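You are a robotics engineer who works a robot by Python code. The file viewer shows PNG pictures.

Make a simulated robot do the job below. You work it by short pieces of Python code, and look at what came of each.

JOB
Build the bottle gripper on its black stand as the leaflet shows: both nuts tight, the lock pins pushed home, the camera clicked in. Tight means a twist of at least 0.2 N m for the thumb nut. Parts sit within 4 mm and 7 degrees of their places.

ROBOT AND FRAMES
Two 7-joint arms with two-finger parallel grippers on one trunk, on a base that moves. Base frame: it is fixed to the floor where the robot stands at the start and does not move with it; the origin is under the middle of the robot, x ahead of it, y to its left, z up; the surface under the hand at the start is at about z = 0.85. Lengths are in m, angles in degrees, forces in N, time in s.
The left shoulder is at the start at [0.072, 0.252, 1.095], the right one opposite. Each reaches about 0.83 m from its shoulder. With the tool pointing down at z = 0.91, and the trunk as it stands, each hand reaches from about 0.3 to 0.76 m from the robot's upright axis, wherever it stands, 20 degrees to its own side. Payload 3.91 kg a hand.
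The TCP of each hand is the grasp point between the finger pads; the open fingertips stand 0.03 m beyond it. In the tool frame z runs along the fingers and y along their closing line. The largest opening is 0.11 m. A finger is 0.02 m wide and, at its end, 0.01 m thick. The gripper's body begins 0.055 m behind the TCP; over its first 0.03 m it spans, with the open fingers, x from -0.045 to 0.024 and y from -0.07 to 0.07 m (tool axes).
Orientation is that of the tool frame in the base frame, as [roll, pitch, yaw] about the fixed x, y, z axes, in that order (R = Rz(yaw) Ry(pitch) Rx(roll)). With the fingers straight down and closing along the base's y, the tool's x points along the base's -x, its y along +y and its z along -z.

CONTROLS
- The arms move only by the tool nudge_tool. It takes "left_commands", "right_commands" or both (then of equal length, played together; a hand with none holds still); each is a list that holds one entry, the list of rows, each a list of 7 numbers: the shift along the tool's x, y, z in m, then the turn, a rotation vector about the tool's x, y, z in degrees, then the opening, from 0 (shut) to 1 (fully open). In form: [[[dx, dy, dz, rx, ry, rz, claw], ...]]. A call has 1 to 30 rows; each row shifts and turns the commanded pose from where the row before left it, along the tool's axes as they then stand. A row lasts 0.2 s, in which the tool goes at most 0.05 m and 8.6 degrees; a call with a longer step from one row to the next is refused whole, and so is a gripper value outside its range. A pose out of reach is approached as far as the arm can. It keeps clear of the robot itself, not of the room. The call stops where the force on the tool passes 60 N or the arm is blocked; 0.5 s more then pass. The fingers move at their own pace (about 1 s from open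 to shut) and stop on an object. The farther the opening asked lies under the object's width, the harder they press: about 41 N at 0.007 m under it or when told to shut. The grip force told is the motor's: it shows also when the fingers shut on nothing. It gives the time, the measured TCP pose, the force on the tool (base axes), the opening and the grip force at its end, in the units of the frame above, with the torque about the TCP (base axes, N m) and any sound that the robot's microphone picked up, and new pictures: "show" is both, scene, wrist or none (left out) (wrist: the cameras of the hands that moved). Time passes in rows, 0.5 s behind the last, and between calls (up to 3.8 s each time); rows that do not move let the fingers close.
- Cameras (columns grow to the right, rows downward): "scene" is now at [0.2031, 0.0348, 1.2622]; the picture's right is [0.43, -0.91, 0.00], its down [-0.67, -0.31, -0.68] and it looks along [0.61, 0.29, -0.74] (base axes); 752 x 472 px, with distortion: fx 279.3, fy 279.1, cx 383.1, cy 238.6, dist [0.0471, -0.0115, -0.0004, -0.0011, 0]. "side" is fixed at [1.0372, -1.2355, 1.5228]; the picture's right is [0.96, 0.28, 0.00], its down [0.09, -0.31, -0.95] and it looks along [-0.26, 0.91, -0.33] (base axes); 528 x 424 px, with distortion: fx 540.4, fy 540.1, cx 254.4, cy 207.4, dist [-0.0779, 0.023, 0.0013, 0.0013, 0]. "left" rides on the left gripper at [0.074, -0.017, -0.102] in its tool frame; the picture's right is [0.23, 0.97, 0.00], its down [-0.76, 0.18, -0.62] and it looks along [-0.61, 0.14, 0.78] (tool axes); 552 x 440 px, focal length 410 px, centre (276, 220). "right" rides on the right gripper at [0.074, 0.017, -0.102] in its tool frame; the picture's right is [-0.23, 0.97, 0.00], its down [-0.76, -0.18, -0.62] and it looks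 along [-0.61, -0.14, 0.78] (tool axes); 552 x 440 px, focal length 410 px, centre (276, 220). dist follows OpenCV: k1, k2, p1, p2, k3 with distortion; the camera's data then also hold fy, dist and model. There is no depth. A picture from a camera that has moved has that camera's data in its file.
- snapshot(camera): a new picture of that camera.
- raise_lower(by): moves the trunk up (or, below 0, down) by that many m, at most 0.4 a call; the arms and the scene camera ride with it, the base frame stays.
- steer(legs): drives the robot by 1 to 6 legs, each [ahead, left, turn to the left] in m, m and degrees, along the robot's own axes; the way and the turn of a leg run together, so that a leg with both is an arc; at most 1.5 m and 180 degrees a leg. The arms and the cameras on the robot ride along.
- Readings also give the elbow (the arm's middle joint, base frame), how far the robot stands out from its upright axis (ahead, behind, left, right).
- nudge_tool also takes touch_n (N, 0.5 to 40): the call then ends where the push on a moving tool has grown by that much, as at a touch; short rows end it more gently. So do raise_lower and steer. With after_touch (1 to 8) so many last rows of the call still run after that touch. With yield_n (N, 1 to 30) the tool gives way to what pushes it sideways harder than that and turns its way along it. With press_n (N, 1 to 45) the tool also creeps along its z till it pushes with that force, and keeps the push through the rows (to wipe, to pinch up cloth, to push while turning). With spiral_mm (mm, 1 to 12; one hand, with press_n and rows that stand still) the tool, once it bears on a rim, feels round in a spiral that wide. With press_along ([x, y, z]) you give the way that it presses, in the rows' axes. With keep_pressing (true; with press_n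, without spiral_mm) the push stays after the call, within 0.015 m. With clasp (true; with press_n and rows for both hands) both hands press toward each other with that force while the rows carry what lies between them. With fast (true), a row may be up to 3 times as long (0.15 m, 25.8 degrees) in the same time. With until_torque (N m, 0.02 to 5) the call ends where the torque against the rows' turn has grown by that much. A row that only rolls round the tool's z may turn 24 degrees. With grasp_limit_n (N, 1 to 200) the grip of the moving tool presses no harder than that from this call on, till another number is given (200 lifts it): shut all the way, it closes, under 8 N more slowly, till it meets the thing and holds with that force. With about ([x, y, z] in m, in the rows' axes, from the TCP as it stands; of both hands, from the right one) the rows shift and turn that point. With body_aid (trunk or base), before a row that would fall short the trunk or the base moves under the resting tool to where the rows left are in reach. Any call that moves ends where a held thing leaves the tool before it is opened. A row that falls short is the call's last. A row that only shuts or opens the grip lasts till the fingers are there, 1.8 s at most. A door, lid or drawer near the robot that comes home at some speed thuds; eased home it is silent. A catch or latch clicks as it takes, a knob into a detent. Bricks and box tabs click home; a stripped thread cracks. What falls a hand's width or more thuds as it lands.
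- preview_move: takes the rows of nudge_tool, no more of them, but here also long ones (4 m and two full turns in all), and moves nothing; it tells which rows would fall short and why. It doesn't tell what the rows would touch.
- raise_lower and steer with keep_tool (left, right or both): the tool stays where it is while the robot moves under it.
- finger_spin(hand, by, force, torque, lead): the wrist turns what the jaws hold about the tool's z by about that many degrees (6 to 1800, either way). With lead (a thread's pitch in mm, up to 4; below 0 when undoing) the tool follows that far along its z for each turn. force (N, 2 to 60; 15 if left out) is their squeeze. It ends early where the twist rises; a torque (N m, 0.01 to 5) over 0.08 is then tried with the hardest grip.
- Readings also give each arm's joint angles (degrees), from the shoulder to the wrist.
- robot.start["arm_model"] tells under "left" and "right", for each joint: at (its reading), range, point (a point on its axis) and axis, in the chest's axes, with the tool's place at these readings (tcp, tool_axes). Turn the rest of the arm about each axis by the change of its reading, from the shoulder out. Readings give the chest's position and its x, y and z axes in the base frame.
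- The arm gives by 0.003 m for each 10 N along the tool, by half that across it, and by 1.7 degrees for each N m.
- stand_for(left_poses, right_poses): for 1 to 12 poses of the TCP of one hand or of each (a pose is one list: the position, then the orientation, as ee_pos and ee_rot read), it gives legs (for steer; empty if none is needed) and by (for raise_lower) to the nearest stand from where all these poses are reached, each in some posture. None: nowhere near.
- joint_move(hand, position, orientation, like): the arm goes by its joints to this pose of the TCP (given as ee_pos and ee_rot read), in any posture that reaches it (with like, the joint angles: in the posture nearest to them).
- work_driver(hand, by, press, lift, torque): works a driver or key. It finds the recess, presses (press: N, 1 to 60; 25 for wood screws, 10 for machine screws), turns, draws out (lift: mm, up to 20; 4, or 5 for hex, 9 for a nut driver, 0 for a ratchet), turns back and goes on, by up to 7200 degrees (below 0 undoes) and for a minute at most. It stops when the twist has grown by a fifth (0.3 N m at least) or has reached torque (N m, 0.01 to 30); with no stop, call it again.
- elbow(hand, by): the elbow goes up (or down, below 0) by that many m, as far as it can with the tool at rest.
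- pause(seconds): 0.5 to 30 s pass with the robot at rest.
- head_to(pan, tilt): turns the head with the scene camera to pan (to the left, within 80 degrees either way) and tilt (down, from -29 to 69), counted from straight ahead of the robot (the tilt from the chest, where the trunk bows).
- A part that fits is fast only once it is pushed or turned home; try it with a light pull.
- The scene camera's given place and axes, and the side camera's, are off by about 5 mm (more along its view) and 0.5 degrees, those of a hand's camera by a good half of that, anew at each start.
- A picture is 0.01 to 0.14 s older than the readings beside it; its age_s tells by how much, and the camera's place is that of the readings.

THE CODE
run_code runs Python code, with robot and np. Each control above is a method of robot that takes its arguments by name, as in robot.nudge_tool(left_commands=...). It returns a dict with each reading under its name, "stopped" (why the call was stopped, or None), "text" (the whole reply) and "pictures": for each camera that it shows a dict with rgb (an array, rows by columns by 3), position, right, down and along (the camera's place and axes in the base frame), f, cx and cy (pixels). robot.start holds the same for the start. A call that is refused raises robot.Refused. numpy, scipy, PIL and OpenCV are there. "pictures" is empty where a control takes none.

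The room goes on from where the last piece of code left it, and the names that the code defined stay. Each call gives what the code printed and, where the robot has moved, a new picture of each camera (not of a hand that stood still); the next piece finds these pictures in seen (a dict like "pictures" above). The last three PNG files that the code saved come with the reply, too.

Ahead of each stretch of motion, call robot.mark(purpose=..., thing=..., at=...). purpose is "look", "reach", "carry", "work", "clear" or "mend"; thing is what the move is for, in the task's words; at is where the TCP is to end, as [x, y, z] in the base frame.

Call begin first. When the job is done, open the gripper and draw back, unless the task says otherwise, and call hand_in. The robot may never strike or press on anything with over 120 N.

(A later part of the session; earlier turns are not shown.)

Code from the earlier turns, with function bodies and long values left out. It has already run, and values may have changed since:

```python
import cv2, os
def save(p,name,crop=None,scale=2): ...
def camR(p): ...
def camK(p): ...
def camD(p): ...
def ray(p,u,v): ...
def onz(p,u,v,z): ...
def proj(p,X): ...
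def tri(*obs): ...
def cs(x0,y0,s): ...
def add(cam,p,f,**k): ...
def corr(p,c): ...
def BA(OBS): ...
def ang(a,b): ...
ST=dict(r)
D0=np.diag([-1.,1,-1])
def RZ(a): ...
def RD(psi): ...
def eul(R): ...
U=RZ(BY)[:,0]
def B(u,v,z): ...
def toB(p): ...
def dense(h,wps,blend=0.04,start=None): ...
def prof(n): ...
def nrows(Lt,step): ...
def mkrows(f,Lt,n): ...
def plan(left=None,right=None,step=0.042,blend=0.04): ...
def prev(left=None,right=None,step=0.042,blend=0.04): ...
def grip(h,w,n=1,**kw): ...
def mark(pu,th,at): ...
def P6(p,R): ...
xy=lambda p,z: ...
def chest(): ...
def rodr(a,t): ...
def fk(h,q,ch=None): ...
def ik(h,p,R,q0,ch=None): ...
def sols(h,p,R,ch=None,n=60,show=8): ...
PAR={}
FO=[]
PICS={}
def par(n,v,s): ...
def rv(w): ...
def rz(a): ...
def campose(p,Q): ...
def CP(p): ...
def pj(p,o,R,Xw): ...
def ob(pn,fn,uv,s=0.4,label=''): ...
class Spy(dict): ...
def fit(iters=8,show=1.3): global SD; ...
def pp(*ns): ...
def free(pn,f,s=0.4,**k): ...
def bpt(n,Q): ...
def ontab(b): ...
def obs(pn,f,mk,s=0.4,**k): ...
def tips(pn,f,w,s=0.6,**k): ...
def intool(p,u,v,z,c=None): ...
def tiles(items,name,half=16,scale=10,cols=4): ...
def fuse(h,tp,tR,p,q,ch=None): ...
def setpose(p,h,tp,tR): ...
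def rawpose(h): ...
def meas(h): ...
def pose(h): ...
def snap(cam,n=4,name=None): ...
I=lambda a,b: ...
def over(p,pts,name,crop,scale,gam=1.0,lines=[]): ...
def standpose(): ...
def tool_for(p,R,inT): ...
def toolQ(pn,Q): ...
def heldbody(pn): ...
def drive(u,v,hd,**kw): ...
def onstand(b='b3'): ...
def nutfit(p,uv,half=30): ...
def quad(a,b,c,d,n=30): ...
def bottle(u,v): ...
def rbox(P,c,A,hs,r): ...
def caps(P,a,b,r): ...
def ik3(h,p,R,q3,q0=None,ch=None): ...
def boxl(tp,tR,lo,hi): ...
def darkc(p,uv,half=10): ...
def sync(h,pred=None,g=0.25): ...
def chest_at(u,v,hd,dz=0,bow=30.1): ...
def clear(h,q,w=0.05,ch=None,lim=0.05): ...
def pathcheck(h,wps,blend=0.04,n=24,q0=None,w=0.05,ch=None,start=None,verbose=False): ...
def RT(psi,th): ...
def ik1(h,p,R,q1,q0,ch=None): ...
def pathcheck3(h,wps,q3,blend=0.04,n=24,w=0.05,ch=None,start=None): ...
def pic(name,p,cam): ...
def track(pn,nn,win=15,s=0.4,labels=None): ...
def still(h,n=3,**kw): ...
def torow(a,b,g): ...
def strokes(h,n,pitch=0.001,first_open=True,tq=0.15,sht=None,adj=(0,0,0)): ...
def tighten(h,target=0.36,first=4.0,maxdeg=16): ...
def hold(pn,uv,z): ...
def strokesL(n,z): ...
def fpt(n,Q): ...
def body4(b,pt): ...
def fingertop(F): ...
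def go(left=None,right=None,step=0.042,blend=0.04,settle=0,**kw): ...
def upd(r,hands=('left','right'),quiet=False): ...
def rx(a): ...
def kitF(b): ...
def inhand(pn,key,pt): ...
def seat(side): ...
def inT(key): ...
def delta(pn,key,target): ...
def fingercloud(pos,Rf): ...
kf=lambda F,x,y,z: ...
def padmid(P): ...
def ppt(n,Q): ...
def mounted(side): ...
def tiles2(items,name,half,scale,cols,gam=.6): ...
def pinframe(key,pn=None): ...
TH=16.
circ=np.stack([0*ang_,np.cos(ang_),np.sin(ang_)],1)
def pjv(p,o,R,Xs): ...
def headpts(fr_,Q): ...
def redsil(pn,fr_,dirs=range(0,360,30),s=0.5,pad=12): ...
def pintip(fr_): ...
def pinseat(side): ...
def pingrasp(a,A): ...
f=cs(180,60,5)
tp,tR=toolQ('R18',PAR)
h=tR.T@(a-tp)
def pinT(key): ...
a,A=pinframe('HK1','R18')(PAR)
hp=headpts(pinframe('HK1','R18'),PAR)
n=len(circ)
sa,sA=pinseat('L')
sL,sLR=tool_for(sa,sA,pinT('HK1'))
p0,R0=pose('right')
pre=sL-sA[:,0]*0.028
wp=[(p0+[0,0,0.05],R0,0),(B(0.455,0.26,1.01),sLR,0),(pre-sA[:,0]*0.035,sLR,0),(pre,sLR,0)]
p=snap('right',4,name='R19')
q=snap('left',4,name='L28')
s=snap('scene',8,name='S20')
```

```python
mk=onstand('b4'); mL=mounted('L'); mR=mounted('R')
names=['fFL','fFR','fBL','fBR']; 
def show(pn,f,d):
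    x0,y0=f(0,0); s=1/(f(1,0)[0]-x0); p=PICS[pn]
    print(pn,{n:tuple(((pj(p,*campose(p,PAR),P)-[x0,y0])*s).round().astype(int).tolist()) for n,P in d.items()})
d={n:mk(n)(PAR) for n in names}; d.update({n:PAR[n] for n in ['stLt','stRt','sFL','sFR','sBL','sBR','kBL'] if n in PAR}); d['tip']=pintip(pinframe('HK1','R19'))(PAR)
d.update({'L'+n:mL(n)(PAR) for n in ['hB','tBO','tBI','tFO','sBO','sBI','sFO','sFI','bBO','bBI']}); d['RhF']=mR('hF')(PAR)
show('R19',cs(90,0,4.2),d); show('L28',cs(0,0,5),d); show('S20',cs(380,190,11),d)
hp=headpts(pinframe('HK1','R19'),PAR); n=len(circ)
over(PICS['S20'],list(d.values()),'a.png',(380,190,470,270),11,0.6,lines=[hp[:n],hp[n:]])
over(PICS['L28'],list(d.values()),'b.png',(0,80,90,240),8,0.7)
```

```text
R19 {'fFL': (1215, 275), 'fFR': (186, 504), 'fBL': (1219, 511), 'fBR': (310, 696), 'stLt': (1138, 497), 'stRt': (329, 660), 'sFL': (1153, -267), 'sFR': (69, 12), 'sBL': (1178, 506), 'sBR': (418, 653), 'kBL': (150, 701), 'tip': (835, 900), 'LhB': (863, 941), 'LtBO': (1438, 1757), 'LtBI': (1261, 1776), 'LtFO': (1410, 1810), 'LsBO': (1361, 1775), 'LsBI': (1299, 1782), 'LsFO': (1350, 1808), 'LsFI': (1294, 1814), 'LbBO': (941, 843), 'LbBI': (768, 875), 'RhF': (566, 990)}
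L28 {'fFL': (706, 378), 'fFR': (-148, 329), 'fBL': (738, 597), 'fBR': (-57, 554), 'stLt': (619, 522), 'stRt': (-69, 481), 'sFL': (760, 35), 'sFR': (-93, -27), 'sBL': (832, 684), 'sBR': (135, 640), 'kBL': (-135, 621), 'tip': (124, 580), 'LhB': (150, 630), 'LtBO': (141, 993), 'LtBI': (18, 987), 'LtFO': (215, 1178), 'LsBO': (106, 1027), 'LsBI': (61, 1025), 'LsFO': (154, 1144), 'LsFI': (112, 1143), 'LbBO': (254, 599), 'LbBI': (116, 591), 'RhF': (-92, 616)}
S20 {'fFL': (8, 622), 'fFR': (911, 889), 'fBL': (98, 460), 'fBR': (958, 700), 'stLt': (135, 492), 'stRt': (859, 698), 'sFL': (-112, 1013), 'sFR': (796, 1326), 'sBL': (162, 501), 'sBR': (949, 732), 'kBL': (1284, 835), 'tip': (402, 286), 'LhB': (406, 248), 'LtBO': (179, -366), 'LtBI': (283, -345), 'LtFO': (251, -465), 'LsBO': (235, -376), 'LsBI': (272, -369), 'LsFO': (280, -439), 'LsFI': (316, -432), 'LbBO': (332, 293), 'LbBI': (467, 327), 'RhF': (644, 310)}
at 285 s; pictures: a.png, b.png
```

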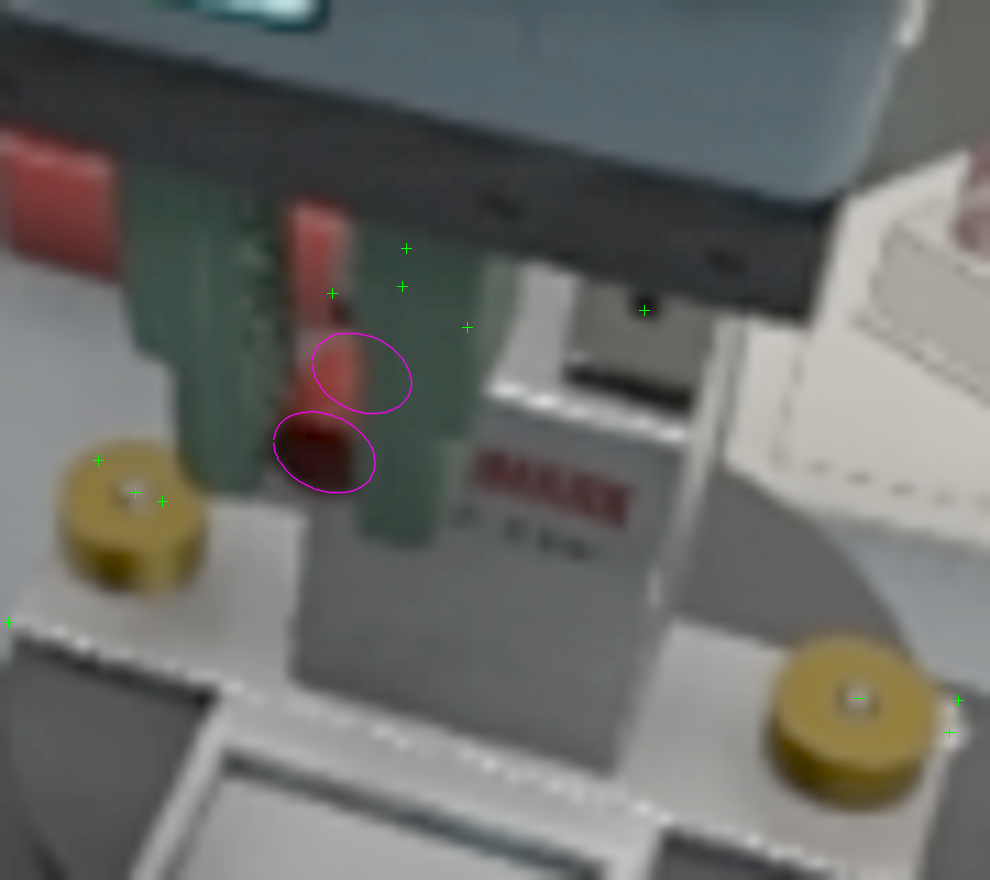

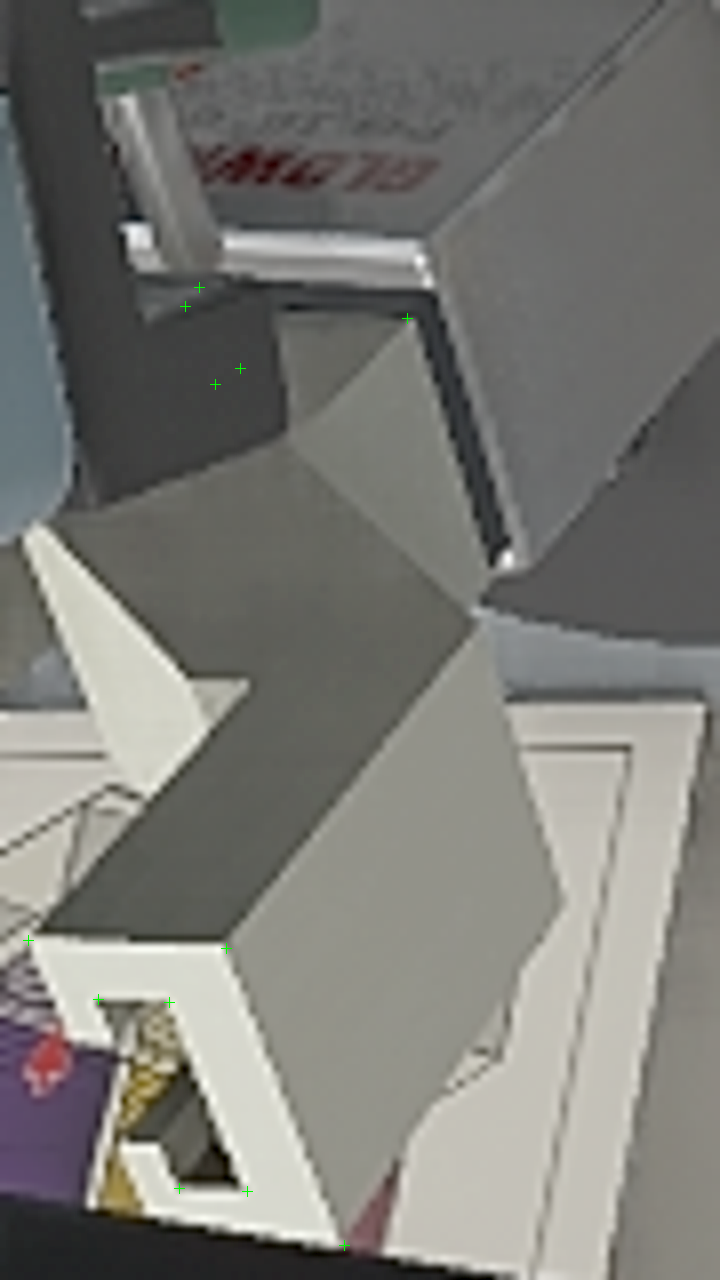

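```python
f=cs(0,80,8); obs('L28',f,mL,0.4,tBI=(33,935),tBO=(227,941),sBI=(98,998),sBO=(168,1000),sFO=(243,1187),sFI=(180,1186),bBO=(411,318))
ob('L28',pintip(pinframe('HK1','R19')),f(194,260),0.5,'ptip')
f=cs(0,0,5); obs('L28',f,mk,0.5,fFL=(708,375),fBL=(740,596)); free('L28',f,0.4,stLt=(620,520),sFL=(762,32),sBL=(834,681))
f=cs(90,0,4.2); obs('R19',f,mk,0.5,fFL=(1214,277),fFR=(190,505)); free('R19',f,0.4,stLt=(1138,500),stRt=(333,662),sFR=(73,19),kBL=(153,701)); obs('R19',f,mL,0.4,bBI=(773,877))
f=cs(380,190,11); free('S20',f,0.3,stLt=(133,492),stRt=(857,696)); obs('S20',f,mR,0.25,hF=(645,305))
fit(6); pp('KM','HK1','NR19','NL28','NS20','FM')
def pinerr(key,pn,side):
    sa,sA=pinseat(side); sa=sa+[0,0,PAR['FM'][2]-0.0109]; t=pintip(pinframe(key,pn))(PAR); a,A=pinframe(key,pn)(PAR)
    print('tip-hole (along,left,up) mm',(sA.T@(t-sa)*1000).round(2),'axis',(sA.T@A[:,0]).round(4)); return sa-t,sA
e,sA=pinerr('HK1','R19','L')
```

```text
rms 0.77 bad: [('S0', 'tR', [-0.1, -1.7]), ('L4', 'jRFR', [-0.8, -1.0]), ('L5', 'jRFR', [-1.1, -1.0]), ('R10', 'tRBL', [0.8, -1.2]), ('L0', 'pFI', [-1.3, -0.2]), (None, 'silR8', [1.3055, 1.1511, 1.0801, 0.1083, 0.4758, 0.8372, 0.2878, 0.6403, 1.4208, 1.1522, 0.871, 1.0171]), (None, 'silR18', [-1.0224, -0.6027, -0.5852, 2.1369, 0.0587, -0.5606, -0.2824])]
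  KM [0.0065 0.0156 0.018 ] +- [0.0001 0.0003 0.0003]
  HK1 [-0.0117  0.0001  0.028  -0.0865  0.6624] +- [0.0004 0.0002 0.0007 0.2895 0.8662]
  NR19 [-0.0008 -0.0002  0.0003  0.0003 -0.0003 -0.0002] +- [0.0003 0.0002 0.0003 0.0011 0.0012 0.0011]
  NL28 [ 0.0003 -0.0001  0.     -0.0003 -0.0005  0.0003] +- [0.0004 0.0003 0.0004 0.0011 0.001  0.0012]
  NS20 [-0.     -0.0001 -0.0001 -0.0002  0.0002 -0.0003] +- [0.0005 0.0005 0.0005 0.0011 0.001  0.0011]
  FM [ 0.0131  0.0095  0.0108  0.0094  0.0318 -0.0354 -0.0226  0.0916 -0.0302 -0.0255  0.0083] +- [0.     0.0001 0.0002 0.0001 0.0002 0.0002 0.0002 0.0002 0.0002 0.0002 0.    ]
tip-hole (along,left,up) mm [-8.28 -1.51 -0.34] axis [ 0.9999  0.0031 -0.0109]
at 285 s; pictures: none, as the robot has not moved
```

```python
p0,R0=pose('right')
r=go(right=[(p0+e-sA[:,0]*0.002,R0,0)],step=0.004,touch_n=4)
snap('right',4,name='R20'); q=snap('left',4)
track('R19','R20'); fit(4); e,sA=pinerr('HK1','R20','L')
q2=dict(PICS['L28']); q2['rgb']=q['rgb']
over(q2,[pintip(pinframe('HK1','R20'))(PAR),mL('hB')(PAR)],'a.png',(0,70,90,160),10,0.7)
```

```text
t 285.5 stopped: None
  right [0.4476, 0.4222, 1.0209] F [0.3, 0.1, 0.0] M [0.02, -0.02, 0.02] w 0.0123 40.5 q [140, -5, -93, 83, -86, 88, -93]
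     est right [0.4471 0.4224 1.0201] B [0.5213 0.3266 1.0201] [ -0.04 -15.82  11.87] ('meas-pred mm', array([ 1.2,  0.1, -0.2]))
rms 0.77 bad: [('S0', 'tR', [-0.1, -1.7]), ('L4', 'jRFR', [-0.9, -1.0]), ('L5', 'jRFR', [-1.1, -1.0]), ('R10', 'tRBL', [0.8, -1.2]), ('L0', 'pFI', [-1.3, -0.2]), (None, 'silR8', [1.3092, 1.155, 1.0828, 0.1089, 0.4751, 0.8342, 0.2835, 0.6364, 1.4179, 1.151, 0.8727, 1.02]), (None, 'silR18', [-1.025, -0.606, -0.5883, 2.1363, 0.058, -0.5607, -0.2819])]
tip-hole (along,left,up) mm [-2.75  1.11  0.36] axis [ 0.9999  0.0026 -0.0131]
at 285 s; pictures: scene, right, side, a.png
```

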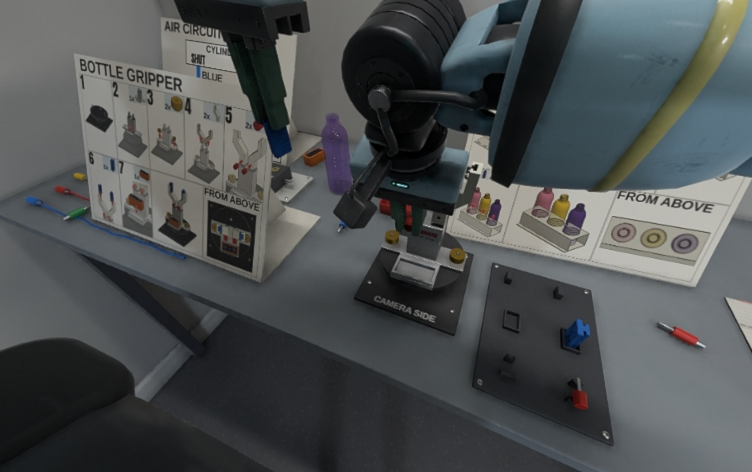

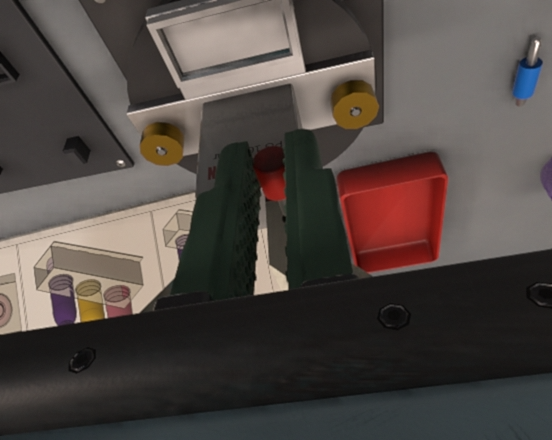

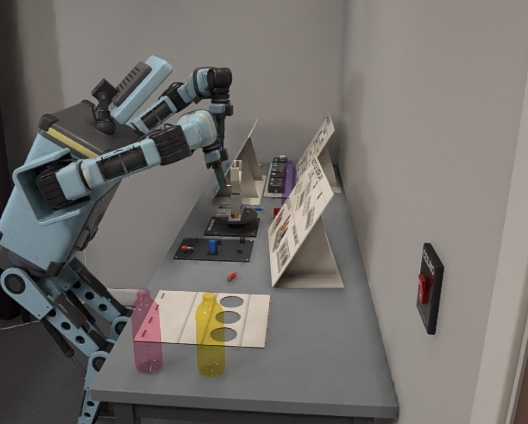

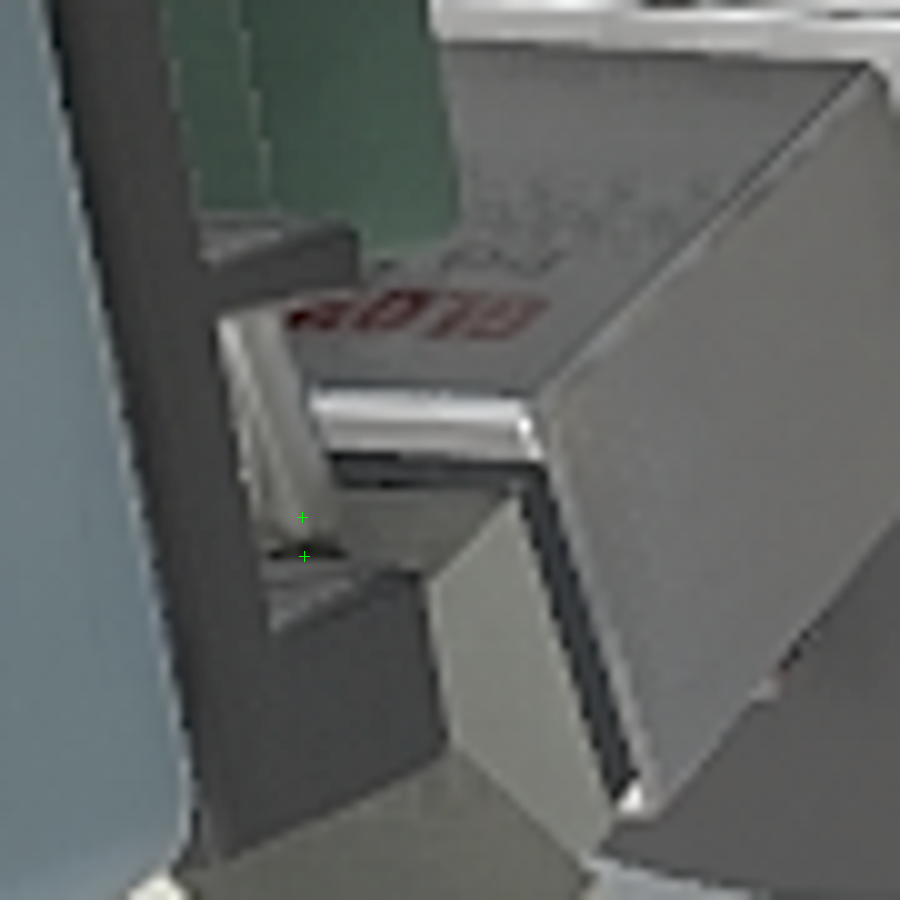

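```python
f=cs(0,70,10); ob('L28',pintip(pinframe('HK1','R20')),f(297,523),0.4,'ptip'); obs('L28',f,mL,0.4,hB=(306,550))
fit(4,); e,sA=pinerr('HK1','R20','L')
hc=mL('hB')(PAR); t=pintip(pinframe('HK1','R20'))(PAR)
over(PICS['R20'],[t,hc,mL('bBI')(PAR)],'a.png',(245,180,305,240),15,0.6,lines=[hc+(circ*0.0025)@sA.T,t+(circ*0.0025)@sA.T])
over(PICS['R20'],[o[1](PAR) for o in FO if o[0]=='R20'],'b.png',(90,0,400,260),4.2,0.8)
```

```text
rms 0.77 bad: [('S0', 'tR', [-0.1, -1.7]), ('L4', 'jRFR', [-0.9, -1.0]), ('L5', 'jRFR', [-1.1, -1.0]), ('R10', 'tRBL', [0.8, -1.2]), ('L0', 'pFI', [-1.3, -0.2]), (None, 'silR8', [1.2912, 1.1398, 1.0652, 0.0956, 0.4785, 0.858, 0.3229, 0.6749, 1.4362, 1.1459, 0.8553, 0.9985]), (None, 'silR18', [-0.8471, -0.4185, -0.4602, 2.1275, 0.0194, -0.6596, -0.3979])]
tip-hole (along,left,up) mm [-2.62  1.02  0.75] axis [ 1.      0.0021 -0.0043]
at 285 s; pictures: a.png, b.png
```

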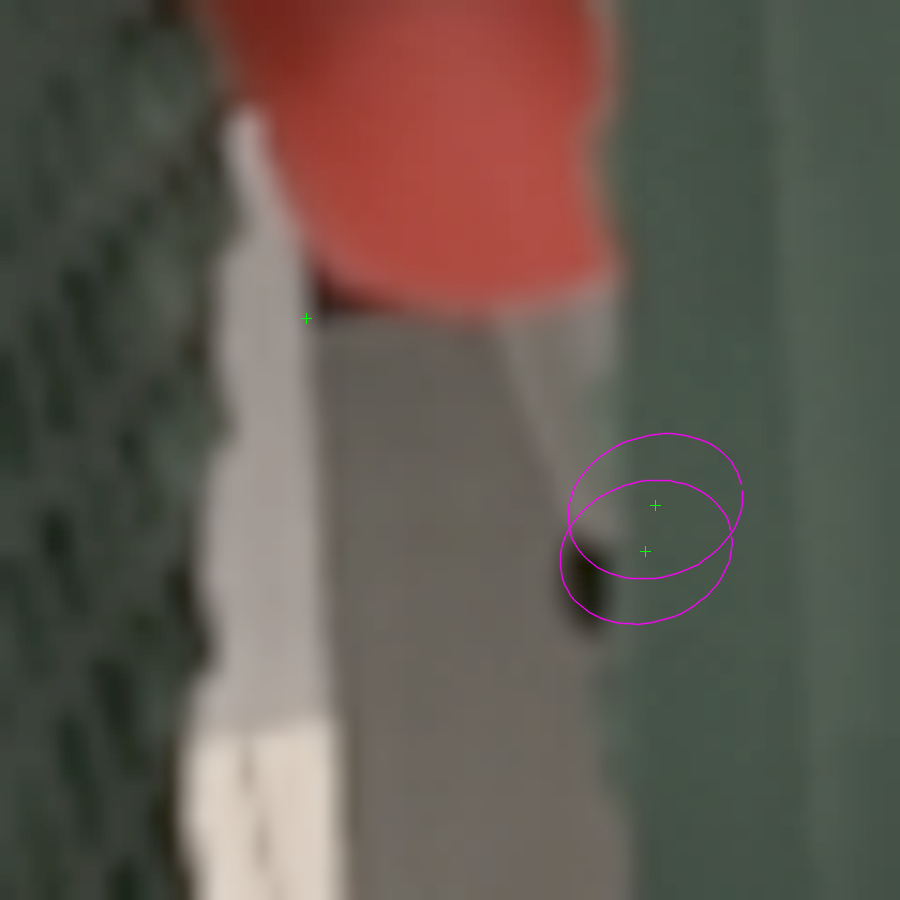

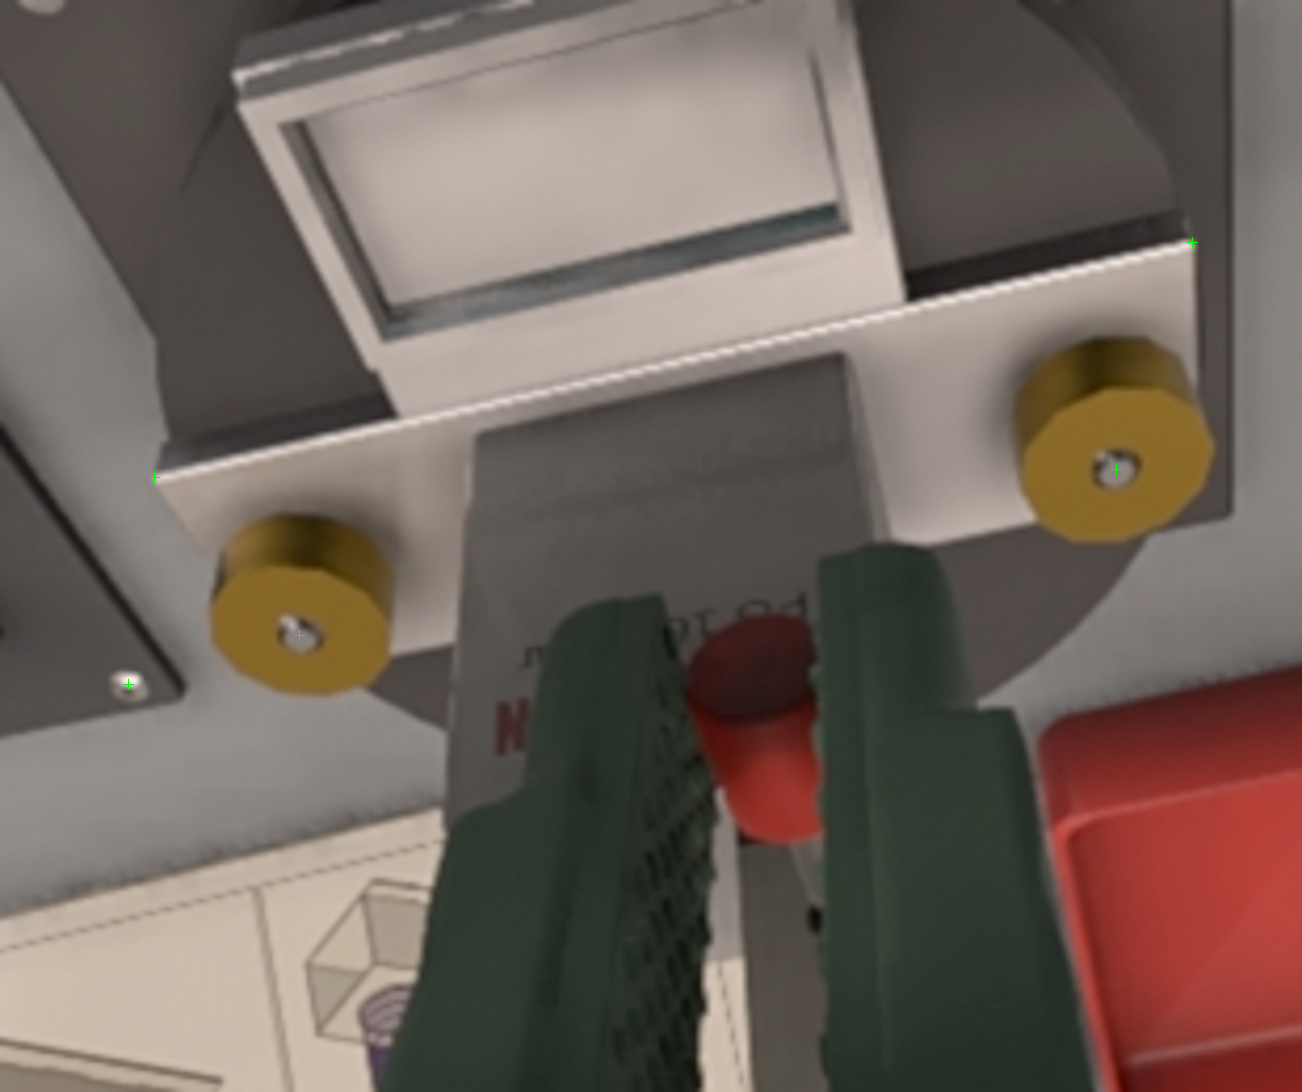

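```python
p0,R0=pose('right'); c1=p0+sA@[0.001,-0.0007,-0.0005]; c2=c1+sA[:,0]*0.0205
mark('work','lock pin (left finger)',c2)
r=go(right=[(c1,R0,0),(c2,R0,0)],step=0.0025,blend=0.0005,touch_n=8)
print((sA.T@(meas('right')[0]-p0)*1000).round(1))
snap('right',4,name='R21'); q2['rgb']=snap('left',4)['rgb']; over(q2,[mL('hB')(PAR)],'a.png',(0,70,90,160),10,0.7)
```

```text
t 288.1 stopped: None
  right [0.4675, 0.4266, 1.0192] F [-1.6, -0.6, 2.4] M [0.0, -0.04, -0.06] w 0.0123 41.6 q [139, -5, -93, 79, -87, 87, -97]
     est right [0.4684 0.4262 1.0196] B [0.5428 0.3261 1.0196] [ -0.08 -15.88  11.89] ('meas-pred mm', array([0.2, 0.2, 0. ]))
[21.7 -0.5 -0.5]
at 288 s; pictures: scene, right, side, a.png
```

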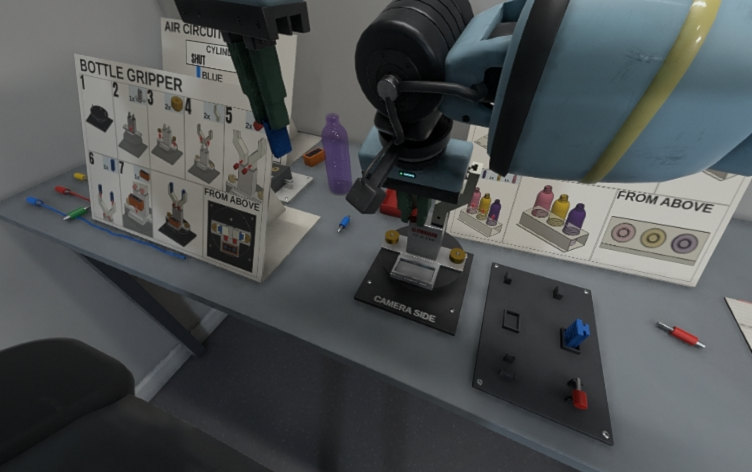

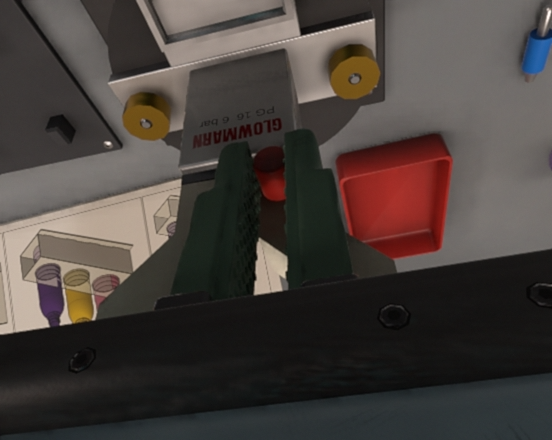

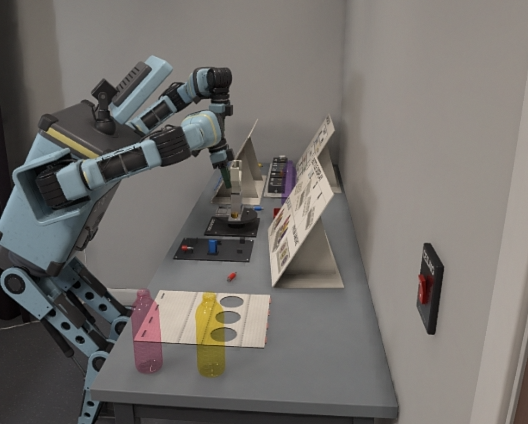

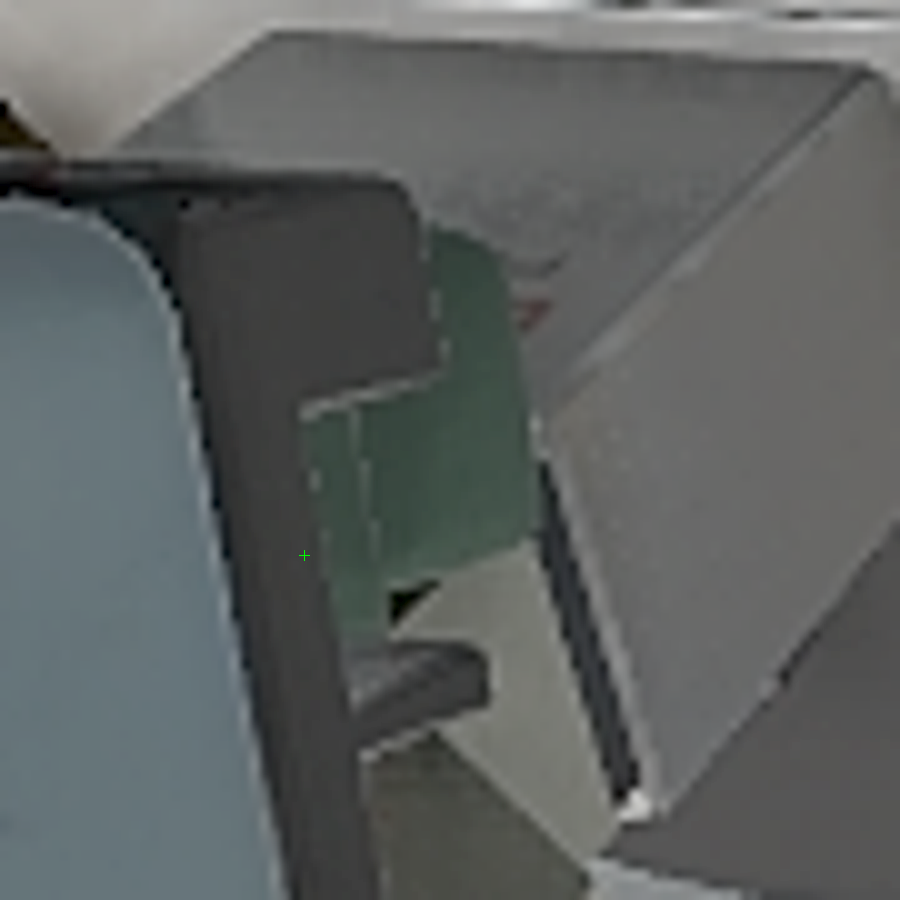

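```python
pA=p0.copy(); p1,R0=pose('right')
r=go(right=[(p1+sA[:,0]*0.005+[0,0,0.0003],R0,0)],step=0.001,touch_n=15)
print((sA.T@(meas('right')[0]-pA)*1000).round(1)); print(r['text'][:900])
p=snap('right',4,name='R22'); tiles2([(PICS['R21'],270,180),(p,270,180)],'a.png',45,7,2)
```

```text
t 289.9 stopped: None
  right [0.468, 0.4267, 1.0196] F [-9.7, -5.1, 0.9] M [-0.07, 0.23, -0.07] w 0.0123 41.2 q [139, -5, -93, 78, -86, 88, -98]
     est right [0.4728 0.4271 1.0199] B [0.5473 0.3261 1.0199] [ -0.09 -15.84  11.91] ('meas-pred mm', array([-4.7, -1.3,  0.6]))
[21.7 -0.9  0.4]
time: 289.9
left_ee_pos: [0.3912, 0.5746, 1.1506]
left_ee_rot: [179.9, 0.1, -178.5]
left_ft_force: [0.1, 0.2, 0.3]
left_moment: [0.01, 0.0, 0.02]
left_grip_width: 0.0125
left_finger_force: 24.6
left_joint angles: [159.8, 49.4, -99.1, 100.0, 119.0, -106.0, 42.9]
left_elbow: [0.161, 0.7453, 1.2408]
right_ee_pos: [0.468, 0.4267, 1.0196]
right_ee_rot: [-179.8, 15.4, -167.9]
right_ft_force: [-9.7, -5.1, 0.9]
right_moment: [-0.07, 0.23, -0.07]
right_grip_width: 0.0123
right_finger_force: 41.2
right_joint angles: [138.9, -5.4, -92.9, 77.6, -86.2, 87.6, -97.8]
right_elbow: [0.4137, 0.1059, 1.1941]
right joints allow a turn about the tool's z of: [270.0, -70.0]
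trunk travel left (down, up): [-0.357, 0.158]
robot x, y, heading: [-0.0026, 0.2217, 11.6]
stands out: [0.529, 0.306, 0.557, 0.312]
chest position: [0.0507, 0.2288, 1.1033]
chest axes: [[0.847, 0.1705, -0.5034], [-0.1972, 0.9804, 0.0003],
at 290 s; pictures: scene, side, a.png
```

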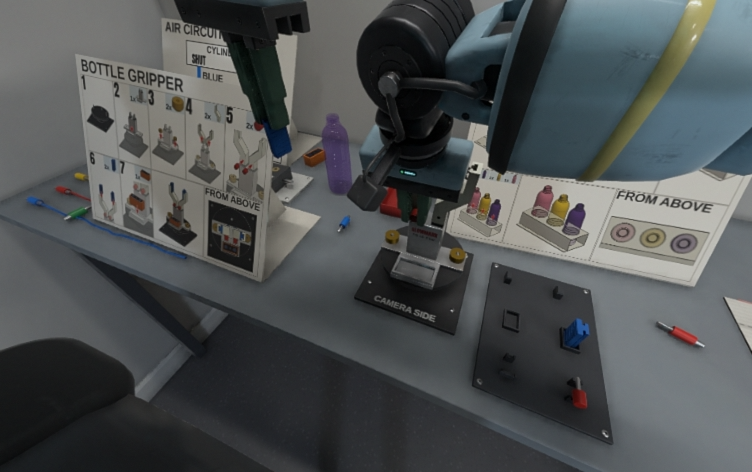

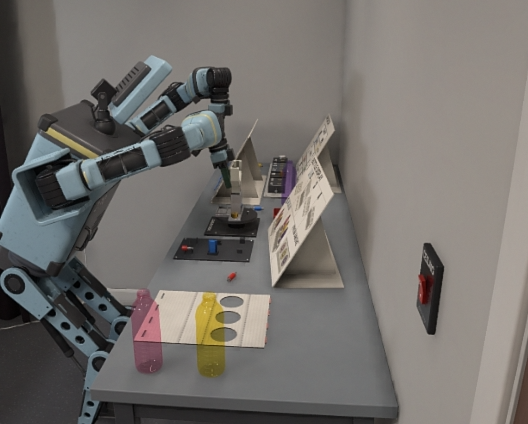

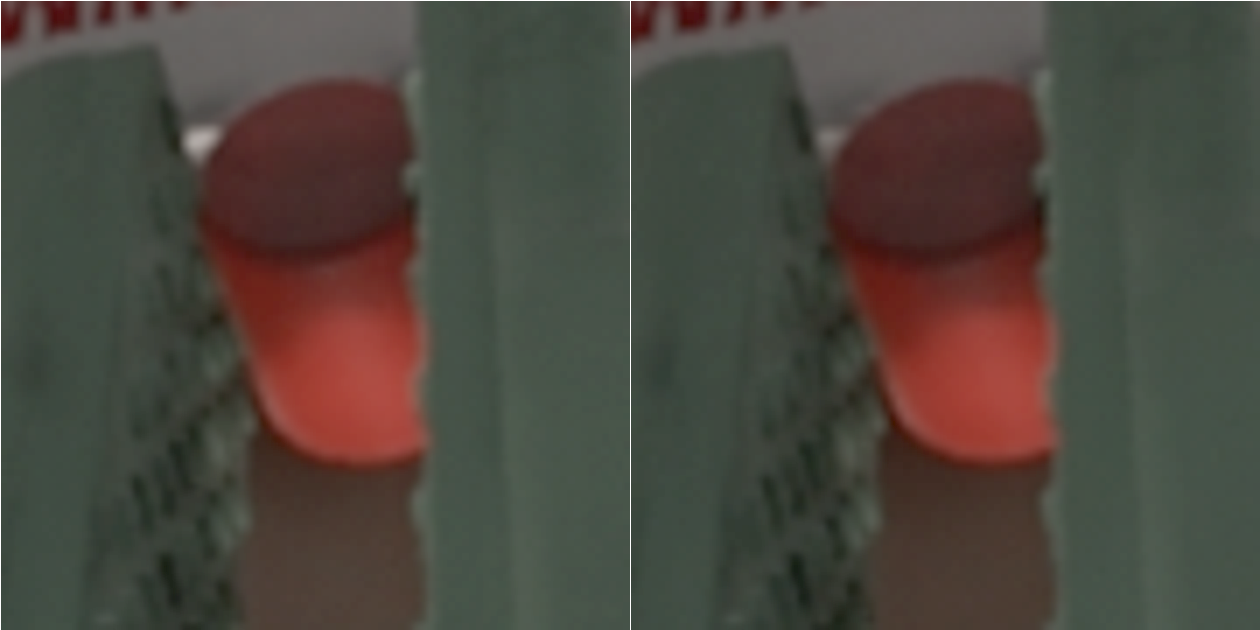

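```python
print(r['text'][880:]); print([k for k in robot.start]); print([k for k in ST if k not in robot.start])
```

```text
2, 0.9804, 0.0003], [0.4936, 0.099, 0.864]]
head pan, tilt: [22.0, 45.1]
['stopped', 'text', 'time', 'left_ee_pos', 'left_ee_rot', 'left_ft_force', 'left_moment', 'left_grip_width', 'left_finger_force', 'left_joint angles', 'left_elbow', 'right_ee_pos', 'right_ee_rot', 'right_ft_force', 'right_moment', 'right_grip_width', 'right_finger_force', 'right_joint angles', 'right_elbow', 'trunk travel left (down, up)', 'robot x, y, heading', 'stands out', 'chest position', 'chest axes', 'head pan, tilt', 'pictures', 'arm_model']
["right joints allow a turn about the tool's z of", "left joints allow a turn about the tool's z of", 'left_mean force', 'right_mean force', 'stopped in row 10 (left hand)', 'stopped in row 5 (right hand)', 'the right tool went since the first touch', 'stopped in row 17 (right hand)', 'stopped in row 4 (right hand)', 'the left tool went since the first touch', 'stopped in row 5 (left hand)', 'stopped in row 22 (left hand)', 'stopped in row 3 (left hand)']
at 290 s; pictures: none, as the robot has not moved
```

```python
p2,R0=pose('right')
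r=go(right=[(p2-sA[:,0]*0.0075,R0,0)],step=0.003,settle=2)
print((sA.T@(meas('right')[0]-pA)*1000).round(1), sA.T@np.array(r['right_mean force']))
p=snap('right',4,name='R23'); tiles2([(PICS['R21'],270,180),(p,270,180)],'a.png',45,7,2)
```

```text
t 291.2 stopped: None
   right_mean force : [1.5, -0.67, 2.43]
  right [0.4677, 0.4256, 1.0205] F [1.9, -0.3, 1.6] M [-0.01, -0.1, -0.03] w 0.0123 41.2 q [139, -5, -93, 79, -87, 87, -97]
     est right [0.4659 0.4256 1.0201] B [0.5402 0.326  1.0201] [ -0.11 -15.93  11.91] ('meas-pred mm', array([1.6, 0.1, 0.6]))
[20.2 -0.9  0.5] [ 1.3325 -0.9609  2.43  ]
at 291 s; pictures: scene, side, a.png
```

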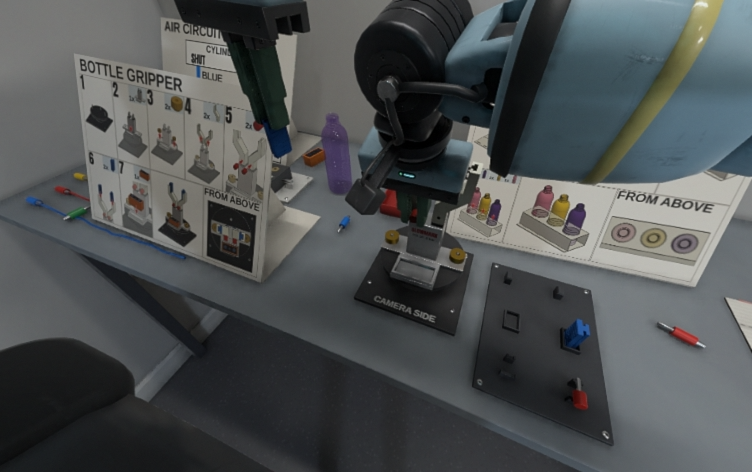

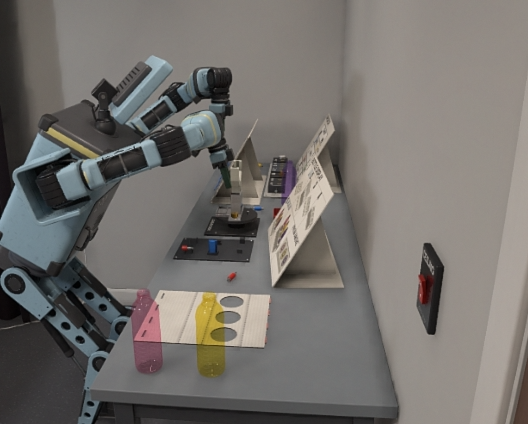

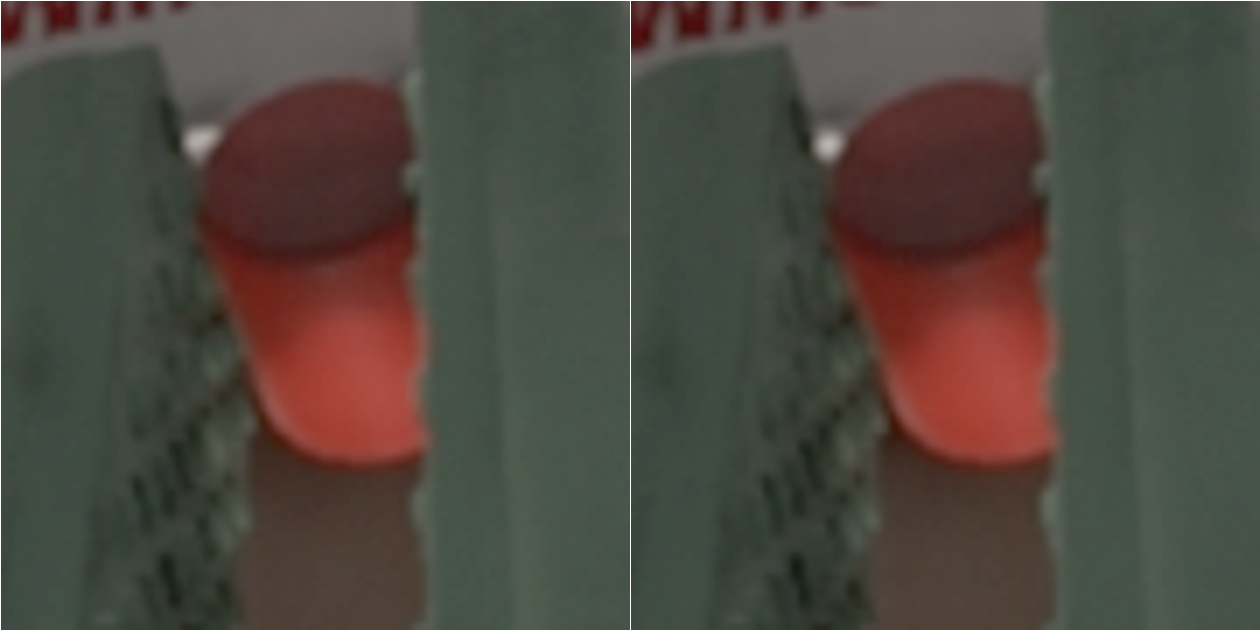

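```python
def relmove(pa,pb,pt_tool,regs):
    # motion of a tool-fixed point between two hand pictures, from features on known planes
    a,b=PICS[pa],PICS[pb]; g=lambda p:(255*(cv2.cvtColor(p['rgb'],cv2.COLOR_RGB2GRAY)/255.)**.7).astype(np.uint8)
    c=CP(a); P=[];U0=[]
    for box,(pl,nn) in regs:
        m=np.zeros(a['rgb'].shape[:2],np.uint8); m[box[1]:box[3],box[0]:box[2]]=1
        fs=cv2.goodFeaturesToTrack(g(a),25,0.1,4,mask=m)
        for u in fs[:,0]:
            o,d=ray(c,*(u+.5)); P.append(o+d*((pl-o)@nn)/(d@nn)); U0.append(u)
    U0=np.float32(U0); U1,st,er=cv2.calcOpticalFlowPyrLK(g(a),g(b),U0,None,winSize=(11,11),maxLevel=2); P=np.array(P)
    o,R=campose(a,PAR); tp,tR=toolQ(pa,PAR); piv=tp+tR@pt_tool
    from scipy.optimize import least_squares
    def res(x):
        M=rv(x[3:]); return (pjv(a,piv+M@(o-piv)+x[:3],M@R,P)-.5-U1).ravel()
    s=least_squares(res,np.zeros(6),loss='soft_l1',f_scale=0.15,x_scale=[1e-3]*3+[1e-2]*3)
    Ab=rz(PAR['b4'][3]); print(pa,pb,'mm',(Ab.T@s.x[:3]*1000).round(2),'deg',np.degrees(Ab.T@s.x[3:]).round(2),'med res',np.median(abs(s.fun)).round(2),len(P))
b=PAR['b4']; Z=np.array([0,0,1.]); face=b[:3]+rz(b[3])@[-0.0176,0,0]
regs=[((190,105,285,132),(face,sA[:,0])),((188,130,212,150),(face,sA[:,0])),((135,115,157,135),(PAR['stRt'],Z)),((343,68,365,90),(PAR['stLt'],Z)),((95,135,120,155),(PAR['kBL'],Z)),((330,130,460,262),(np.array([0,0,0.865]),Z)),((515,5,550,85),(np.array([0,0,0.857]),Z)),((10,225,140,320),(B(0.69,0,0.9),U))]
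for pb in ['R22','R23']: relmove('R21',pb,PAR['HK1'][:3],regs[:-1])
```

```text
R21 R22 mm [0.21 0.   0.14] deg [-0.08  0.58  0.11] med res 0.08 61
R21 R23 mm [-0.49 -0.   -0.03] deg [ 0.02 -0.12 -0.03] med res 0.05 61
at 291 s; pictures: none, as the robot has not moved
```

```python
p2,R0=pose('right')
r=go(right=[(p2-sA[:,0]*0.0025+[0,0,0.0003],R0,0)],step=0.003,settle=2)
print(sA.T@np.array(r['right_mean force']))
p=snap('right',4,name='R24'); relmove('R21','R24',PAR['HK1'][:3],regs[:-1])
```

```text
t 291.9 stopped: None
   right_mean force : [0.88, -1.41, 2.23]
  right [0.465, 0.4248, 1.0191] F [1.2, -0.7, 1.4] M [0.02, -0.12, -0.03] w 0.0123 40.7 q [139, -5, -93, 80, -87, 87, -96]
     est right [0.4638 0.425  1.0203] B [0.5381 0.3258 1.0203] [ -0.13 -16.01  11.9 ] ('meas-pred mm', array([ 1.6, -0.4, -0.2]))
[ 0.5751 -1.5594  2.23  ]
R21 R24 mm [-3.14 -0.01 -0.09] deg [ 0.03 -0.12 -0.02] med res 0.06 61
at 292 s; pictures: scene, side
```

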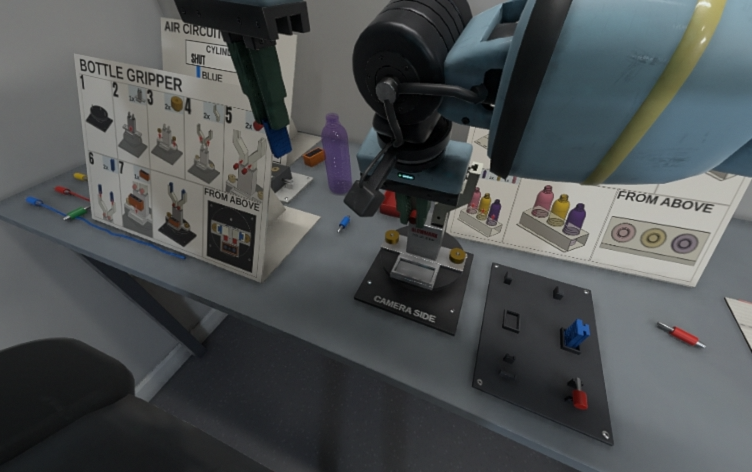

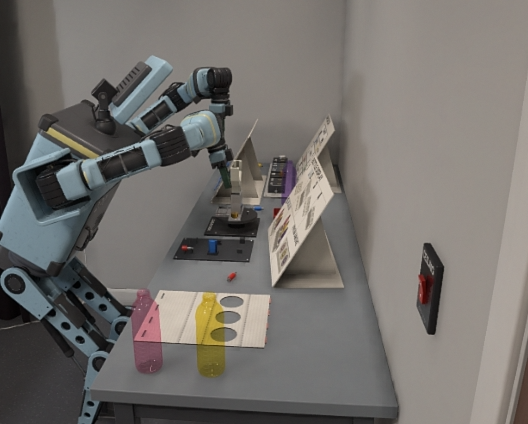

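```python
p2,R0=pose('right')
r=go(right=[(p2+sA@[0.004,-0.0003,0.0003],R0,0),(p2+sA@[0.0145,-0.0013,0.0],R0,0)],step=0.003,blend=0.001,settle=2)
print(sA.T@np.array(r['right_mean force']),sA.T@np.array(r['right_moment']))
p=snap('right',4,name='R25'); relmove('R21','R25',PAR['HK1'][:3],regs[:-1])
track('R20','R21'); fit(3); pinerr('HK1','R21','L')
tiles2([(PICS['R21'],270,180),(p,270,180)],'a.png',45,7,2)
```

```text
t 294.0 stopped: None
   right_mean force : [-19.37, -7.17, 1.68]
  right [0.4696, 0.4267, 1.02] F [-19.8, -6.3, 1.5] M [-0.15, 0.4, -0.15] w 0.0123 40.7 q [139, -6, -93, 77, -86, 88, -99]
     est right [0.4697 0.4262 1.0205] B [0.5441 0.3259 1.0205] [ -0.29 -14.85  12.35] ('meas-pred mm', array([-8.6, -0.5,  0.1]))
[-20.423   -3.0836   1.68  ] [-0.0656  0.4221 -0.15  ]
R21 R25 mm [0.22 0.1  0.17] deg [-0.13  1.11  0.29] med res 0.1 61
rms 0.76 bad: [('S0', 'tR', [-0.1, -1.7]), ('L4', 'jRFR', [-0.9, -1.0]), ('L5', 'jRFR', [-1.1, -1.0]), ('R10', 'tRBL', [0.8, -1.2]), ('L0', 'pFI', [-1.3, -0.2]), (None, 'silR8', [1.2957, 1.1468, 1.0717, 0.1003, 0.4818, 0.8578, 0.32, 0.6702, 1.4299, 1.1399, 0.8532, 0.9995]), (None, 'silR18', [-0.8447, -0.4172, -0.461, 2.1244, 0.0165, -0.6628, -0.3998])]
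tip-hole (along,left,up) mm [18.1   0.21  0.68] axis [ 1.      0.0005 -0.0008]
at 294 s; pictures: scene, right, side, a.png
```

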